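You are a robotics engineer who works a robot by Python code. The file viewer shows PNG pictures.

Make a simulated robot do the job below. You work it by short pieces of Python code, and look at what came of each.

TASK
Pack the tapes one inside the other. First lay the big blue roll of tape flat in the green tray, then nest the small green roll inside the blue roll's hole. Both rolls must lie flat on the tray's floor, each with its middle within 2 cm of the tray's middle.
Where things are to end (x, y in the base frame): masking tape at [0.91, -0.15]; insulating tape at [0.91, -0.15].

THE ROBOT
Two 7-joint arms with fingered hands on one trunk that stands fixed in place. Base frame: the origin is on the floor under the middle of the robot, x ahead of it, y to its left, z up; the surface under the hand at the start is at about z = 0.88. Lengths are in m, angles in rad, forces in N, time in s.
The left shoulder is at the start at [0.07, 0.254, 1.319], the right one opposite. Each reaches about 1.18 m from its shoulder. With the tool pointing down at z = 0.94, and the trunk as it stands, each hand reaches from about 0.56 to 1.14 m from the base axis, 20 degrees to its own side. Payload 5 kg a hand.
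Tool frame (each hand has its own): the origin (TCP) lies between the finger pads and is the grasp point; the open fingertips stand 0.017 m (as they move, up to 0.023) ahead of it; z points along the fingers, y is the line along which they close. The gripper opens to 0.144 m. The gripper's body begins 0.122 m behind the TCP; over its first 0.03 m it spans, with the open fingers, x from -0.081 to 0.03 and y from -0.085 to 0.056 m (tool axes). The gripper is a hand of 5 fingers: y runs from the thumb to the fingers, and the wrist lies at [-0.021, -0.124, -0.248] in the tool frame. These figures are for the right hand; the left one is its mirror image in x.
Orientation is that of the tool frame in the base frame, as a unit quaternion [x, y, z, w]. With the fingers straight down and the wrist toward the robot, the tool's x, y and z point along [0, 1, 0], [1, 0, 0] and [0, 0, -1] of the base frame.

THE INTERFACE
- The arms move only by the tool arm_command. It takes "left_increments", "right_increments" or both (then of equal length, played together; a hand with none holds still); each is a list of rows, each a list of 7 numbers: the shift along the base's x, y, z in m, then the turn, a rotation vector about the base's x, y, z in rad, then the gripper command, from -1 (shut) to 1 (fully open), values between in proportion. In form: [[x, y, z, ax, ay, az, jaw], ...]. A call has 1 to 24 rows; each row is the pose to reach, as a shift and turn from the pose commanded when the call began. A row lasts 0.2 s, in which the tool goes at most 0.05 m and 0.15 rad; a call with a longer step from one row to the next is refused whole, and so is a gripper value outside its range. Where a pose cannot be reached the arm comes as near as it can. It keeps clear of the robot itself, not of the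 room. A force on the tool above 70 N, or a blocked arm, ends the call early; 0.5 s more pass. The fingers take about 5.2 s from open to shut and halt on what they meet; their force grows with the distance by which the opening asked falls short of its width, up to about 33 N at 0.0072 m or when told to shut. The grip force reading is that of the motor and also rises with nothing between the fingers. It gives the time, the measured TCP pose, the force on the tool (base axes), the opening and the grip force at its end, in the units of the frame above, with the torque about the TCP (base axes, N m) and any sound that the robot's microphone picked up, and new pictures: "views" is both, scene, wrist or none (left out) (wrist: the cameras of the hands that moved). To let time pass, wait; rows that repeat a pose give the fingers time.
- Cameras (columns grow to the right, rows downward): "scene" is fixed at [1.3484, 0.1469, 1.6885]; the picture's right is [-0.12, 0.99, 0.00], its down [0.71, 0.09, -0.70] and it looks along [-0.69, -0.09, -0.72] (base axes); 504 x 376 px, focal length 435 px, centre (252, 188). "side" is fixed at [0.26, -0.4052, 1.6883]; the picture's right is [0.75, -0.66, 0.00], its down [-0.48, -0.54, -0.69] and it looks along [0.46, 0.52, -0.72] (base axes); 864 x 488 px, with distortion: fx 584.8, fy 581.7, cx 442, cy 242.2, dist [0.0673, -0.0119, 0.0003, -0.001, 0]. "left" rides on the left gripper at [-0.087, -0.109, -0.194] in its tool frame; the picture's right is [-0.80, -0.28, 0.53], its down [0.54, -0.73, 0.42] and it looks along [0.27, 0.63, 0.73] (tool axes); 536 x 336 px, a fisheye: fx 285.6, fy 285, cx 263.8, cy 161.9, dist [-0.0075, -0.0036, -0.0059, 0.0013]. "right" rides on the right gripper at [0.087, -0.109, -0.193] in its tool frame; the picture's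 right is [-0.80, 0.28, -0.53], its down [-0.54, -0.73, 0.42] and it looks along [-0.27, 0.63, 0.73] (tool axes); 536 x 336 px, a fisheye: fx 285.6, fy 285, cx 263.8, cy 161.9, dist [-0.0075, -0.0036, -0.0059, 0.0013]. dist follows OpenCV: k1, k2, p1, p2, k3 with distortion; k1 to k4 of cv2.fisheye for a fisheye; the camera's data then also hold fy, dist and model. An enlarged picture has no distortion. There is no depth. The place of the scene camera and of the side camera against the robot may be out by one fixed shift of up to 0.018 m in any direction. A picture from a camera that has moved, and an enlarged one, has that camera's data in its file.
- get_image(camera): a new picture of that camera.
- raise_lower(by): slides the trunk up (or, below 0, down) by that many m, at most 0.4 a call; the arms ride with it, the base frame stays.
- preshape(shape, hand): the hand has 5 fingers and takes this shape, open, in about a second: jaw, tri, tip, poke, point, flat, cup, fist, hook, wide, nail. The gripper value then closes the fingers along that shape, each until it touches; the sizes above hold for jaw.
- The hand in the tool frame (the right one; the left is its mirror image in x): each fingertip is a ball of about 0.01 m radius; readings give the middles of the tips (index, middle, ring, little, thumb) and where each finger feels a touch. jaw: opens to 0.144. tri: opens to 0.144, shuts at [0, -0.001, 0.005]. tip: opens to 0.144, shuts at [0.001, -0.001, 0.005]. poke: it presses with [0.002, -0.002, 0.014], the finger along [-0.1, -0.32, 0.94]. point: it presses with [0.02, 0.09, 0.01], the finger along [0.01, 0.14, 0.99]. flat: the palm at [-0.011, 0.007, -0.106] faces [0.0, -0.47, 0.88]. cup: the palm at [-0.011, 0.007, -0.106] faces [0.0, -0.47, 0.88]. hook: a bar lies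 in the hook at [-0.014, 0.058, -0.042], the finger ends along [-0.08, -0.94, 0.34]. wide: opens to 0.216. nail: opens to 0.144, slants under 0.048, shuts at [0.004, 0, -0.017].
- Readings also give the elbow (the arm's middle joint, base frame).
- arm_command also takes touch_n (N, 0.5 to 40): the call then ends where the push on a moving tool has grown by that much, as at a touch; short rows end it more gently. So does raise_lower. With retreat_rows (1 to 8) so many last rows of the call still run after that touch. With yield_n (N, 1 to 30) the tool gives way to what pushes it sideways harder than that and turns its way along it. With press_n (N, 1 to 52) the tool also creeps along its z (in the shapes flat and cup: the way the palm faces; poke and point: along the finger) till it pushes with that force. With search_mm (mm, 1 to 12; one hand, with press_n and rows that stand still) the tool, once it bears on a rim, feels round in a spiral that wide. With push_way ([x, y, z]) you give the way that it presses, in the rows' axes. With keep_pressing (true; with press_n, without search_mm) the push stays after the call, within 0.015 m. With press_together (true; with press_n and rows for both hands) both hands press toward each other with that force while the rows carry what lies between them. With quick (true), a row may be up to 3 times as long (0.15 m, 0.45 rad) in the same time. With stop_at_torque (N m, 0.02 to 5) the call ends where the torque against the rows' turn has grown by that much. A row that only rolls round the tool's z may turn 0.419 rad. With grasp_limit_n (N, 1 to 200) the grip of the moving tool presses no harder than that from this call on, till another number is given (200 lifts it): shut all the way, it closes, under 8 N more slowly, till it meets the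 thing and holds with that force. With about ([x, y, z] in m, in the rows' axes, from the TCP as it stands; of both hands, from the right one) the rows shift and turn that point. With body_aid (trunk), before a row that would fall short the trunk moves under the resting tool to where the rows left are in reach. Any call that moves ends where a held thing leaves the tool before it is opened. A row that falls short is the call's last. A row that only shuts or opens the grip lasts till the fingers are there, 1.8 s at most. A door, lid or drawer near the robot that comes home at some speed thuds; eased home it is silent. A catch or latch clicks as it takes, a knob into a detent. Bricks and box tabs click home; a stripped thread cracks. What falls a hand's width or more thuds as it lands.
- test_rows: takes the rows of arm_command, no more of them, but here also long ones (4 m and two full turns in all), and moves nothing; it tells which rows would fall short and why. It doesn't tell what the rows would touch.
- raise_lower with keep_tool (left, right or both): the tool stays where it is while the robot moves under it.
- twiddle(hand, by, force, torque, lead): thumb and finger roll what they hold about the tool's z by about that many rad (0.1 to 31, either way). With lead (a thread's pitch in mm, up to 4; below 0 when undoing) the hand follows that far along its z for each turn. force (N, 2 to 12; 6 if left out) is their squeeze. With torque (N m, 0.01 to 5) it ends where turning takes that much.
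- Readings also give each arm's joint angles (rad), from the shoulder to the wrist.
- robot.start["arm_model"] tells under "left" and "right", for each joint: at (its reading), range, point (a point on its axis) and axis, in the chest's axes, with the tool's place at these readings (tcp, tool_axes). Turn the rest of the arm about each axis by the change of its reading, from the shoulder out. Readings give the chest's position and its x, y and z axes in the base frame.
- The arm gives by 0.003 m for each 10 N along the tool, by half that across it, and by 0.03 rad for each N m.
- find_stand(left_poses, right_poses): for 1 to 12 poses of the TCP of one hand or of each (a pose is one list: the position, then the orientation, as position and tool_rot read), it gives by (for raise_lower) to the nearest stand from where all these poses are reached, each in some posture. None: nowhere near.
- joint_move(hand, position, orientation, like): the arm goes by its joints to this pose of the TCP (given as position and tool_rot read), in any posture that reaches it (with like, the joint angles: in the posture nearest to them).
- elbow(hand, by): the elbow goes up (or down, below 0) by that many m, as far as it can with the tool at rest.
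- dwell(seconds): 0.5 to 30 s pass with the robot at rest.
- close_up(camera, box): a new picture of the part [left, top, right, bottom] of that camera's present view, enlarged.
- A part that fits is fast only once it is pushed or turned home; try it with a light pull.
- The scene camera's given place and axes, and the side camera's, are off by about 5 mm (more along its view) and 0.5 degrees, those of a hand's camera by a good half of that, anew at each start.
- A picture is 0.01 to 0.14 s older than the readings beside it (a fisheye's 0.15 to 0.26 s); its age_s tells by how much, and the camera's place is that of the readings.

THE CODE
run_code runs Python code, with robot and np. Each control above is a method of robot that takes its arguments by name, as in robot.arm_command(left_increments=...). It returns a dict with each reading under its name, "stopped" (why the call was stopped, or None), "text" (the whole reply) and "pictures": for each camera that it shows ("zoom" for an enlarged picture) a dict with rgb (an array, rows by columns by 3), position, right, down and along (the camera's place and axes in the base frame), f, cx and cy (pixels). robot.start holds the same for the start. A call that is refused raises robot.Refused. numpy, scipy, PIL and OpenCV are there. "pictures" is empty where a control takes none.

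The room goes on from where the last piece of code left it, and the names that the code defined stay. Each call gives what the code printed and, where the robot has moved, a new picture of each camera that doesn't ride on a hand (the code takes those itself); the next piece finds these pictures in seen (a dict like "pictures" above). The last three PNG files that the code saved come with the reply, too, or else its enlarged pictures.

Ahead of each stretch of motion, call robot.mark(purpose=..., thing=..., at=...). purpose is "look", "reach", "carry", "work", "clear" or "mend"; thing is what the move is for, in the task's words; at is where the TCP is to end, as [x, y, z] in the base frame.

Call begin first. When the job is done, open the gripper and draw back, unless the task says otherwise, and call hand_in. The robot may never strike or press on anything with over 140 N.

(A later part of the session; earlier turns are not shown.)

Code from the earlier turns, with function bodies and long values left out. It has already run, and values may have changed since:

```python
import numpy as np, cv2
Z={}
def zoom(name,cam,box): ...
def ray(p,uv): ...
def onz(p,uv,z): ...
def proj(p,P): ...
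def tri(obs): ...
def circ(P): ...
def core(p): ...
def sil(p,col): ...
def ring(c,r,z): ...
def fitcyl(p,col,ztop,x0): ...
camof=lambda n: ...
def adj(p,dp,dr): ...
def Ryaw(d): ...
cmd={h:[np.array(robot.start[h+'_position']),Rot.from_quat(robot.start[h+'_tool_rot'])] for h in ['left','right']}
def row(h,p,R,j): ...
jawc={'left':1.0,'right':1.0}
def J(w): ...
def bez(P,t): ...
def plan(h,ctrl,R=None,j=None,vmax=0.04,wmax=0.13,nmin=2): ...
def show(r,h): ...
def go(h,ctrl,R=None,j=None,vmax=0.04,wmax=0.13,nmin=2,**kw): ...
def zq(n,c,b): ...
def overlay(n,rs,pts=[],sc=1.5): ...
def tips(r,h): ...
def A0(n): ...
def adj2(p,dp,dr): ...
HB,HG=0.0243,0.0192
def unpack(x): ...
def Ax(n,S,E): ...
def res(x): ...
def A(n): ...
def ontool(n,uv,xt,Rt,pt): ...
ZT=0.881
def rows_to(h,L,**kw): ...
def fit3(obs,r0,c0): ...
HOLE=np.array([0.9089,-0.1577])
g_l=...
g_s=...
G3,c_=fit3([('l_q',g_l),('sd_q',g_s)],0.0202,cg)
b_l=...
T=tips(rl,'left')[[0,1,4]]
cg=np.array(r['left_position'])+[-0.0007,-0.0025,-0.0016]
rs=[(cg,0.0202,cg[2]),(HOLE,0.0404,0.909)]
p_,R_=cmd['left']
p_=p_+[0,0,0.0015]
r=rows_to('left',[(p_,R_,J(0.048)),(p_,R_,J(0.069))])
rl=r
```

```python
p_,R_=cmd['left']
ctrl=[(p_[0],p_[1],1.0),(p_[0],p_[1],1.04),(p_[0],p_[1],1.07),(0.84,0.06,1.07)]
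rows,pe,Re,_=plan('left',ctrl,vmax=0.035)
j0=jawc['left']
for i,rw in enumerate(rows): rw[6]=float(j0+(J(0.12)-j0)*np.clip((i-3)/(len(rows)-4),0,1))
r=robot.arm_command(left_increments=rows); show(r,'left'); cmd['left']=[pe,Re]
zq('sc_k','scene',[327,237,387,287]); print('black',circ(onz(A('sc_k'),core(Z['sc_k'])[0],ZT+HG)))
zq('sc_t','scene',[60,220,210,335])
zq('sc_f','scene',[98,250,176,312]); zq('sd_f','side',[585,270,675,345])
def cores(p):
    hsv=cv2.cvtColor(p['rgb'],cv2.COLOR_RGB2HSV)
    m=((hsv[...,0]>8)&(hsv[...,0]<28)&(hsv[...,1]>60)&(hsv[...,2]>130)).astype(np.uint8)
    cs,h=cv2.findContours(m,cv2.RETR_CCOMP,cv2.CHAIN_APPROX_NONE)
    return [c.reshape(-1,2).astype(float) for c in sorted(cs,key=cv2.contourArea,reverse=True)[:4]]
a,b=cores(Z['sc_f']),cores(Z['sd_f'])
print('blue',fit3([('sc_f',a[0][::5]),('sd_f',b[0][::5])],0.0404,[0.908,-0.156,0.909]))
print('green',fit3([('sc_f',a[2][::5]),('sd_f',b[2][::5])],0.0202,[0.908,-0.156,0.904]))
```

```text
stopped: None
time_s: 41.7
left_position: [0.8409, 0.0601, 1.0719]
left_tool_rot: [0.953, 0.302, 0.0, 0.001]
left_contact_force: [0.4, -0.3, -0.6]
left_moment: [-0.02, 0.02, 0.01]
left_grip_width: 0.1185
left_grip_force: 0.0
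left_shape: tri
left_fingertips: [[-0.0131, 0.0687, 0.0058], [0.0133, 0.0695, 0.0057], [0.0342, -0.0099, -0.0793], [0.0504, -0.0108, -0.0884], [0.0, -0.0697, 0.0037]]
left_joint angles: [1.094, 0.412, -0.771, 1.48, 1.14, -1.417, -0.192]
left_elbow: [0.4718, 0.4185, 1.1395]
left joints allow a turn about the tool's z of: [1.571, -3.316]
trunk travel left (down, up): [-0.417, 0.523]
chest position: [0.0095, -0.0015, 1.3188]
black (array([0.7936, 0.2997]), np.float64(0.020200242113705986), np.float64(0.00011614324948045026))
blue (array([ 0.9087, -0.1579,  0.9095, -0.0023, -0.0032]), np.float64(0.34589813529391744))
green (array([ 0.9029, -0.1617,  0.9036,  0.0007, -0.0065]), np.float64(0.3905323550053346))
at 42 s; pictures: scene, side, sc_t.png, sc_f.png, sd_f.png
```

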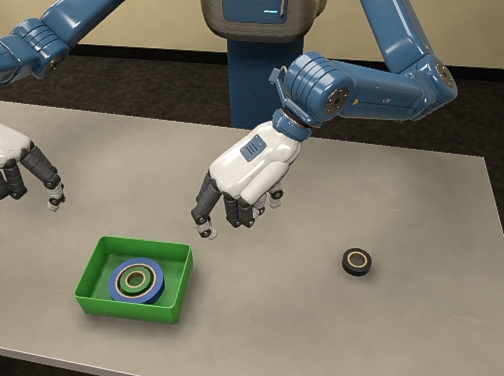

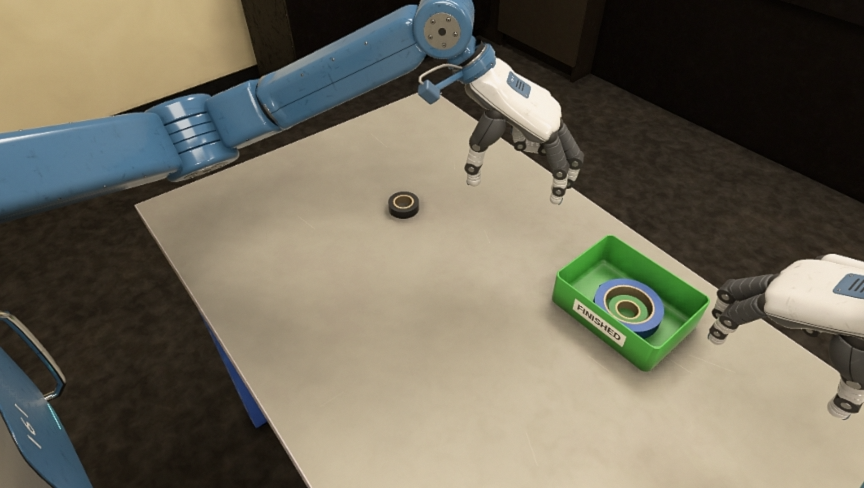

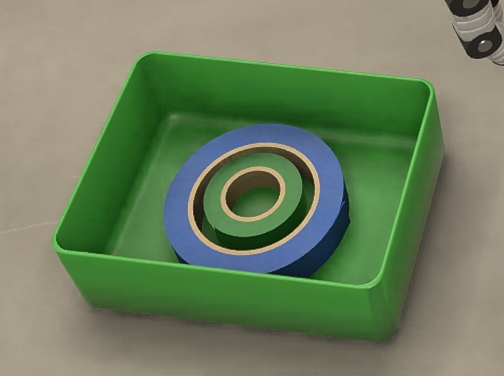

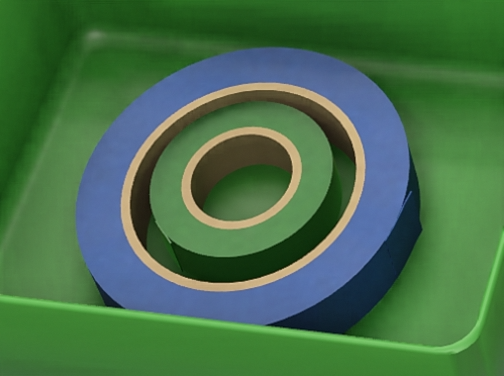

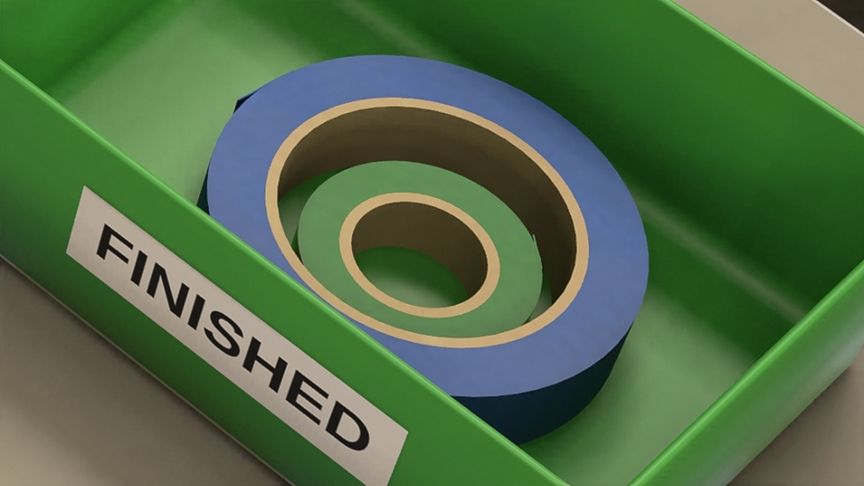

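Request:
hand_in()

```text
Handed in.
```

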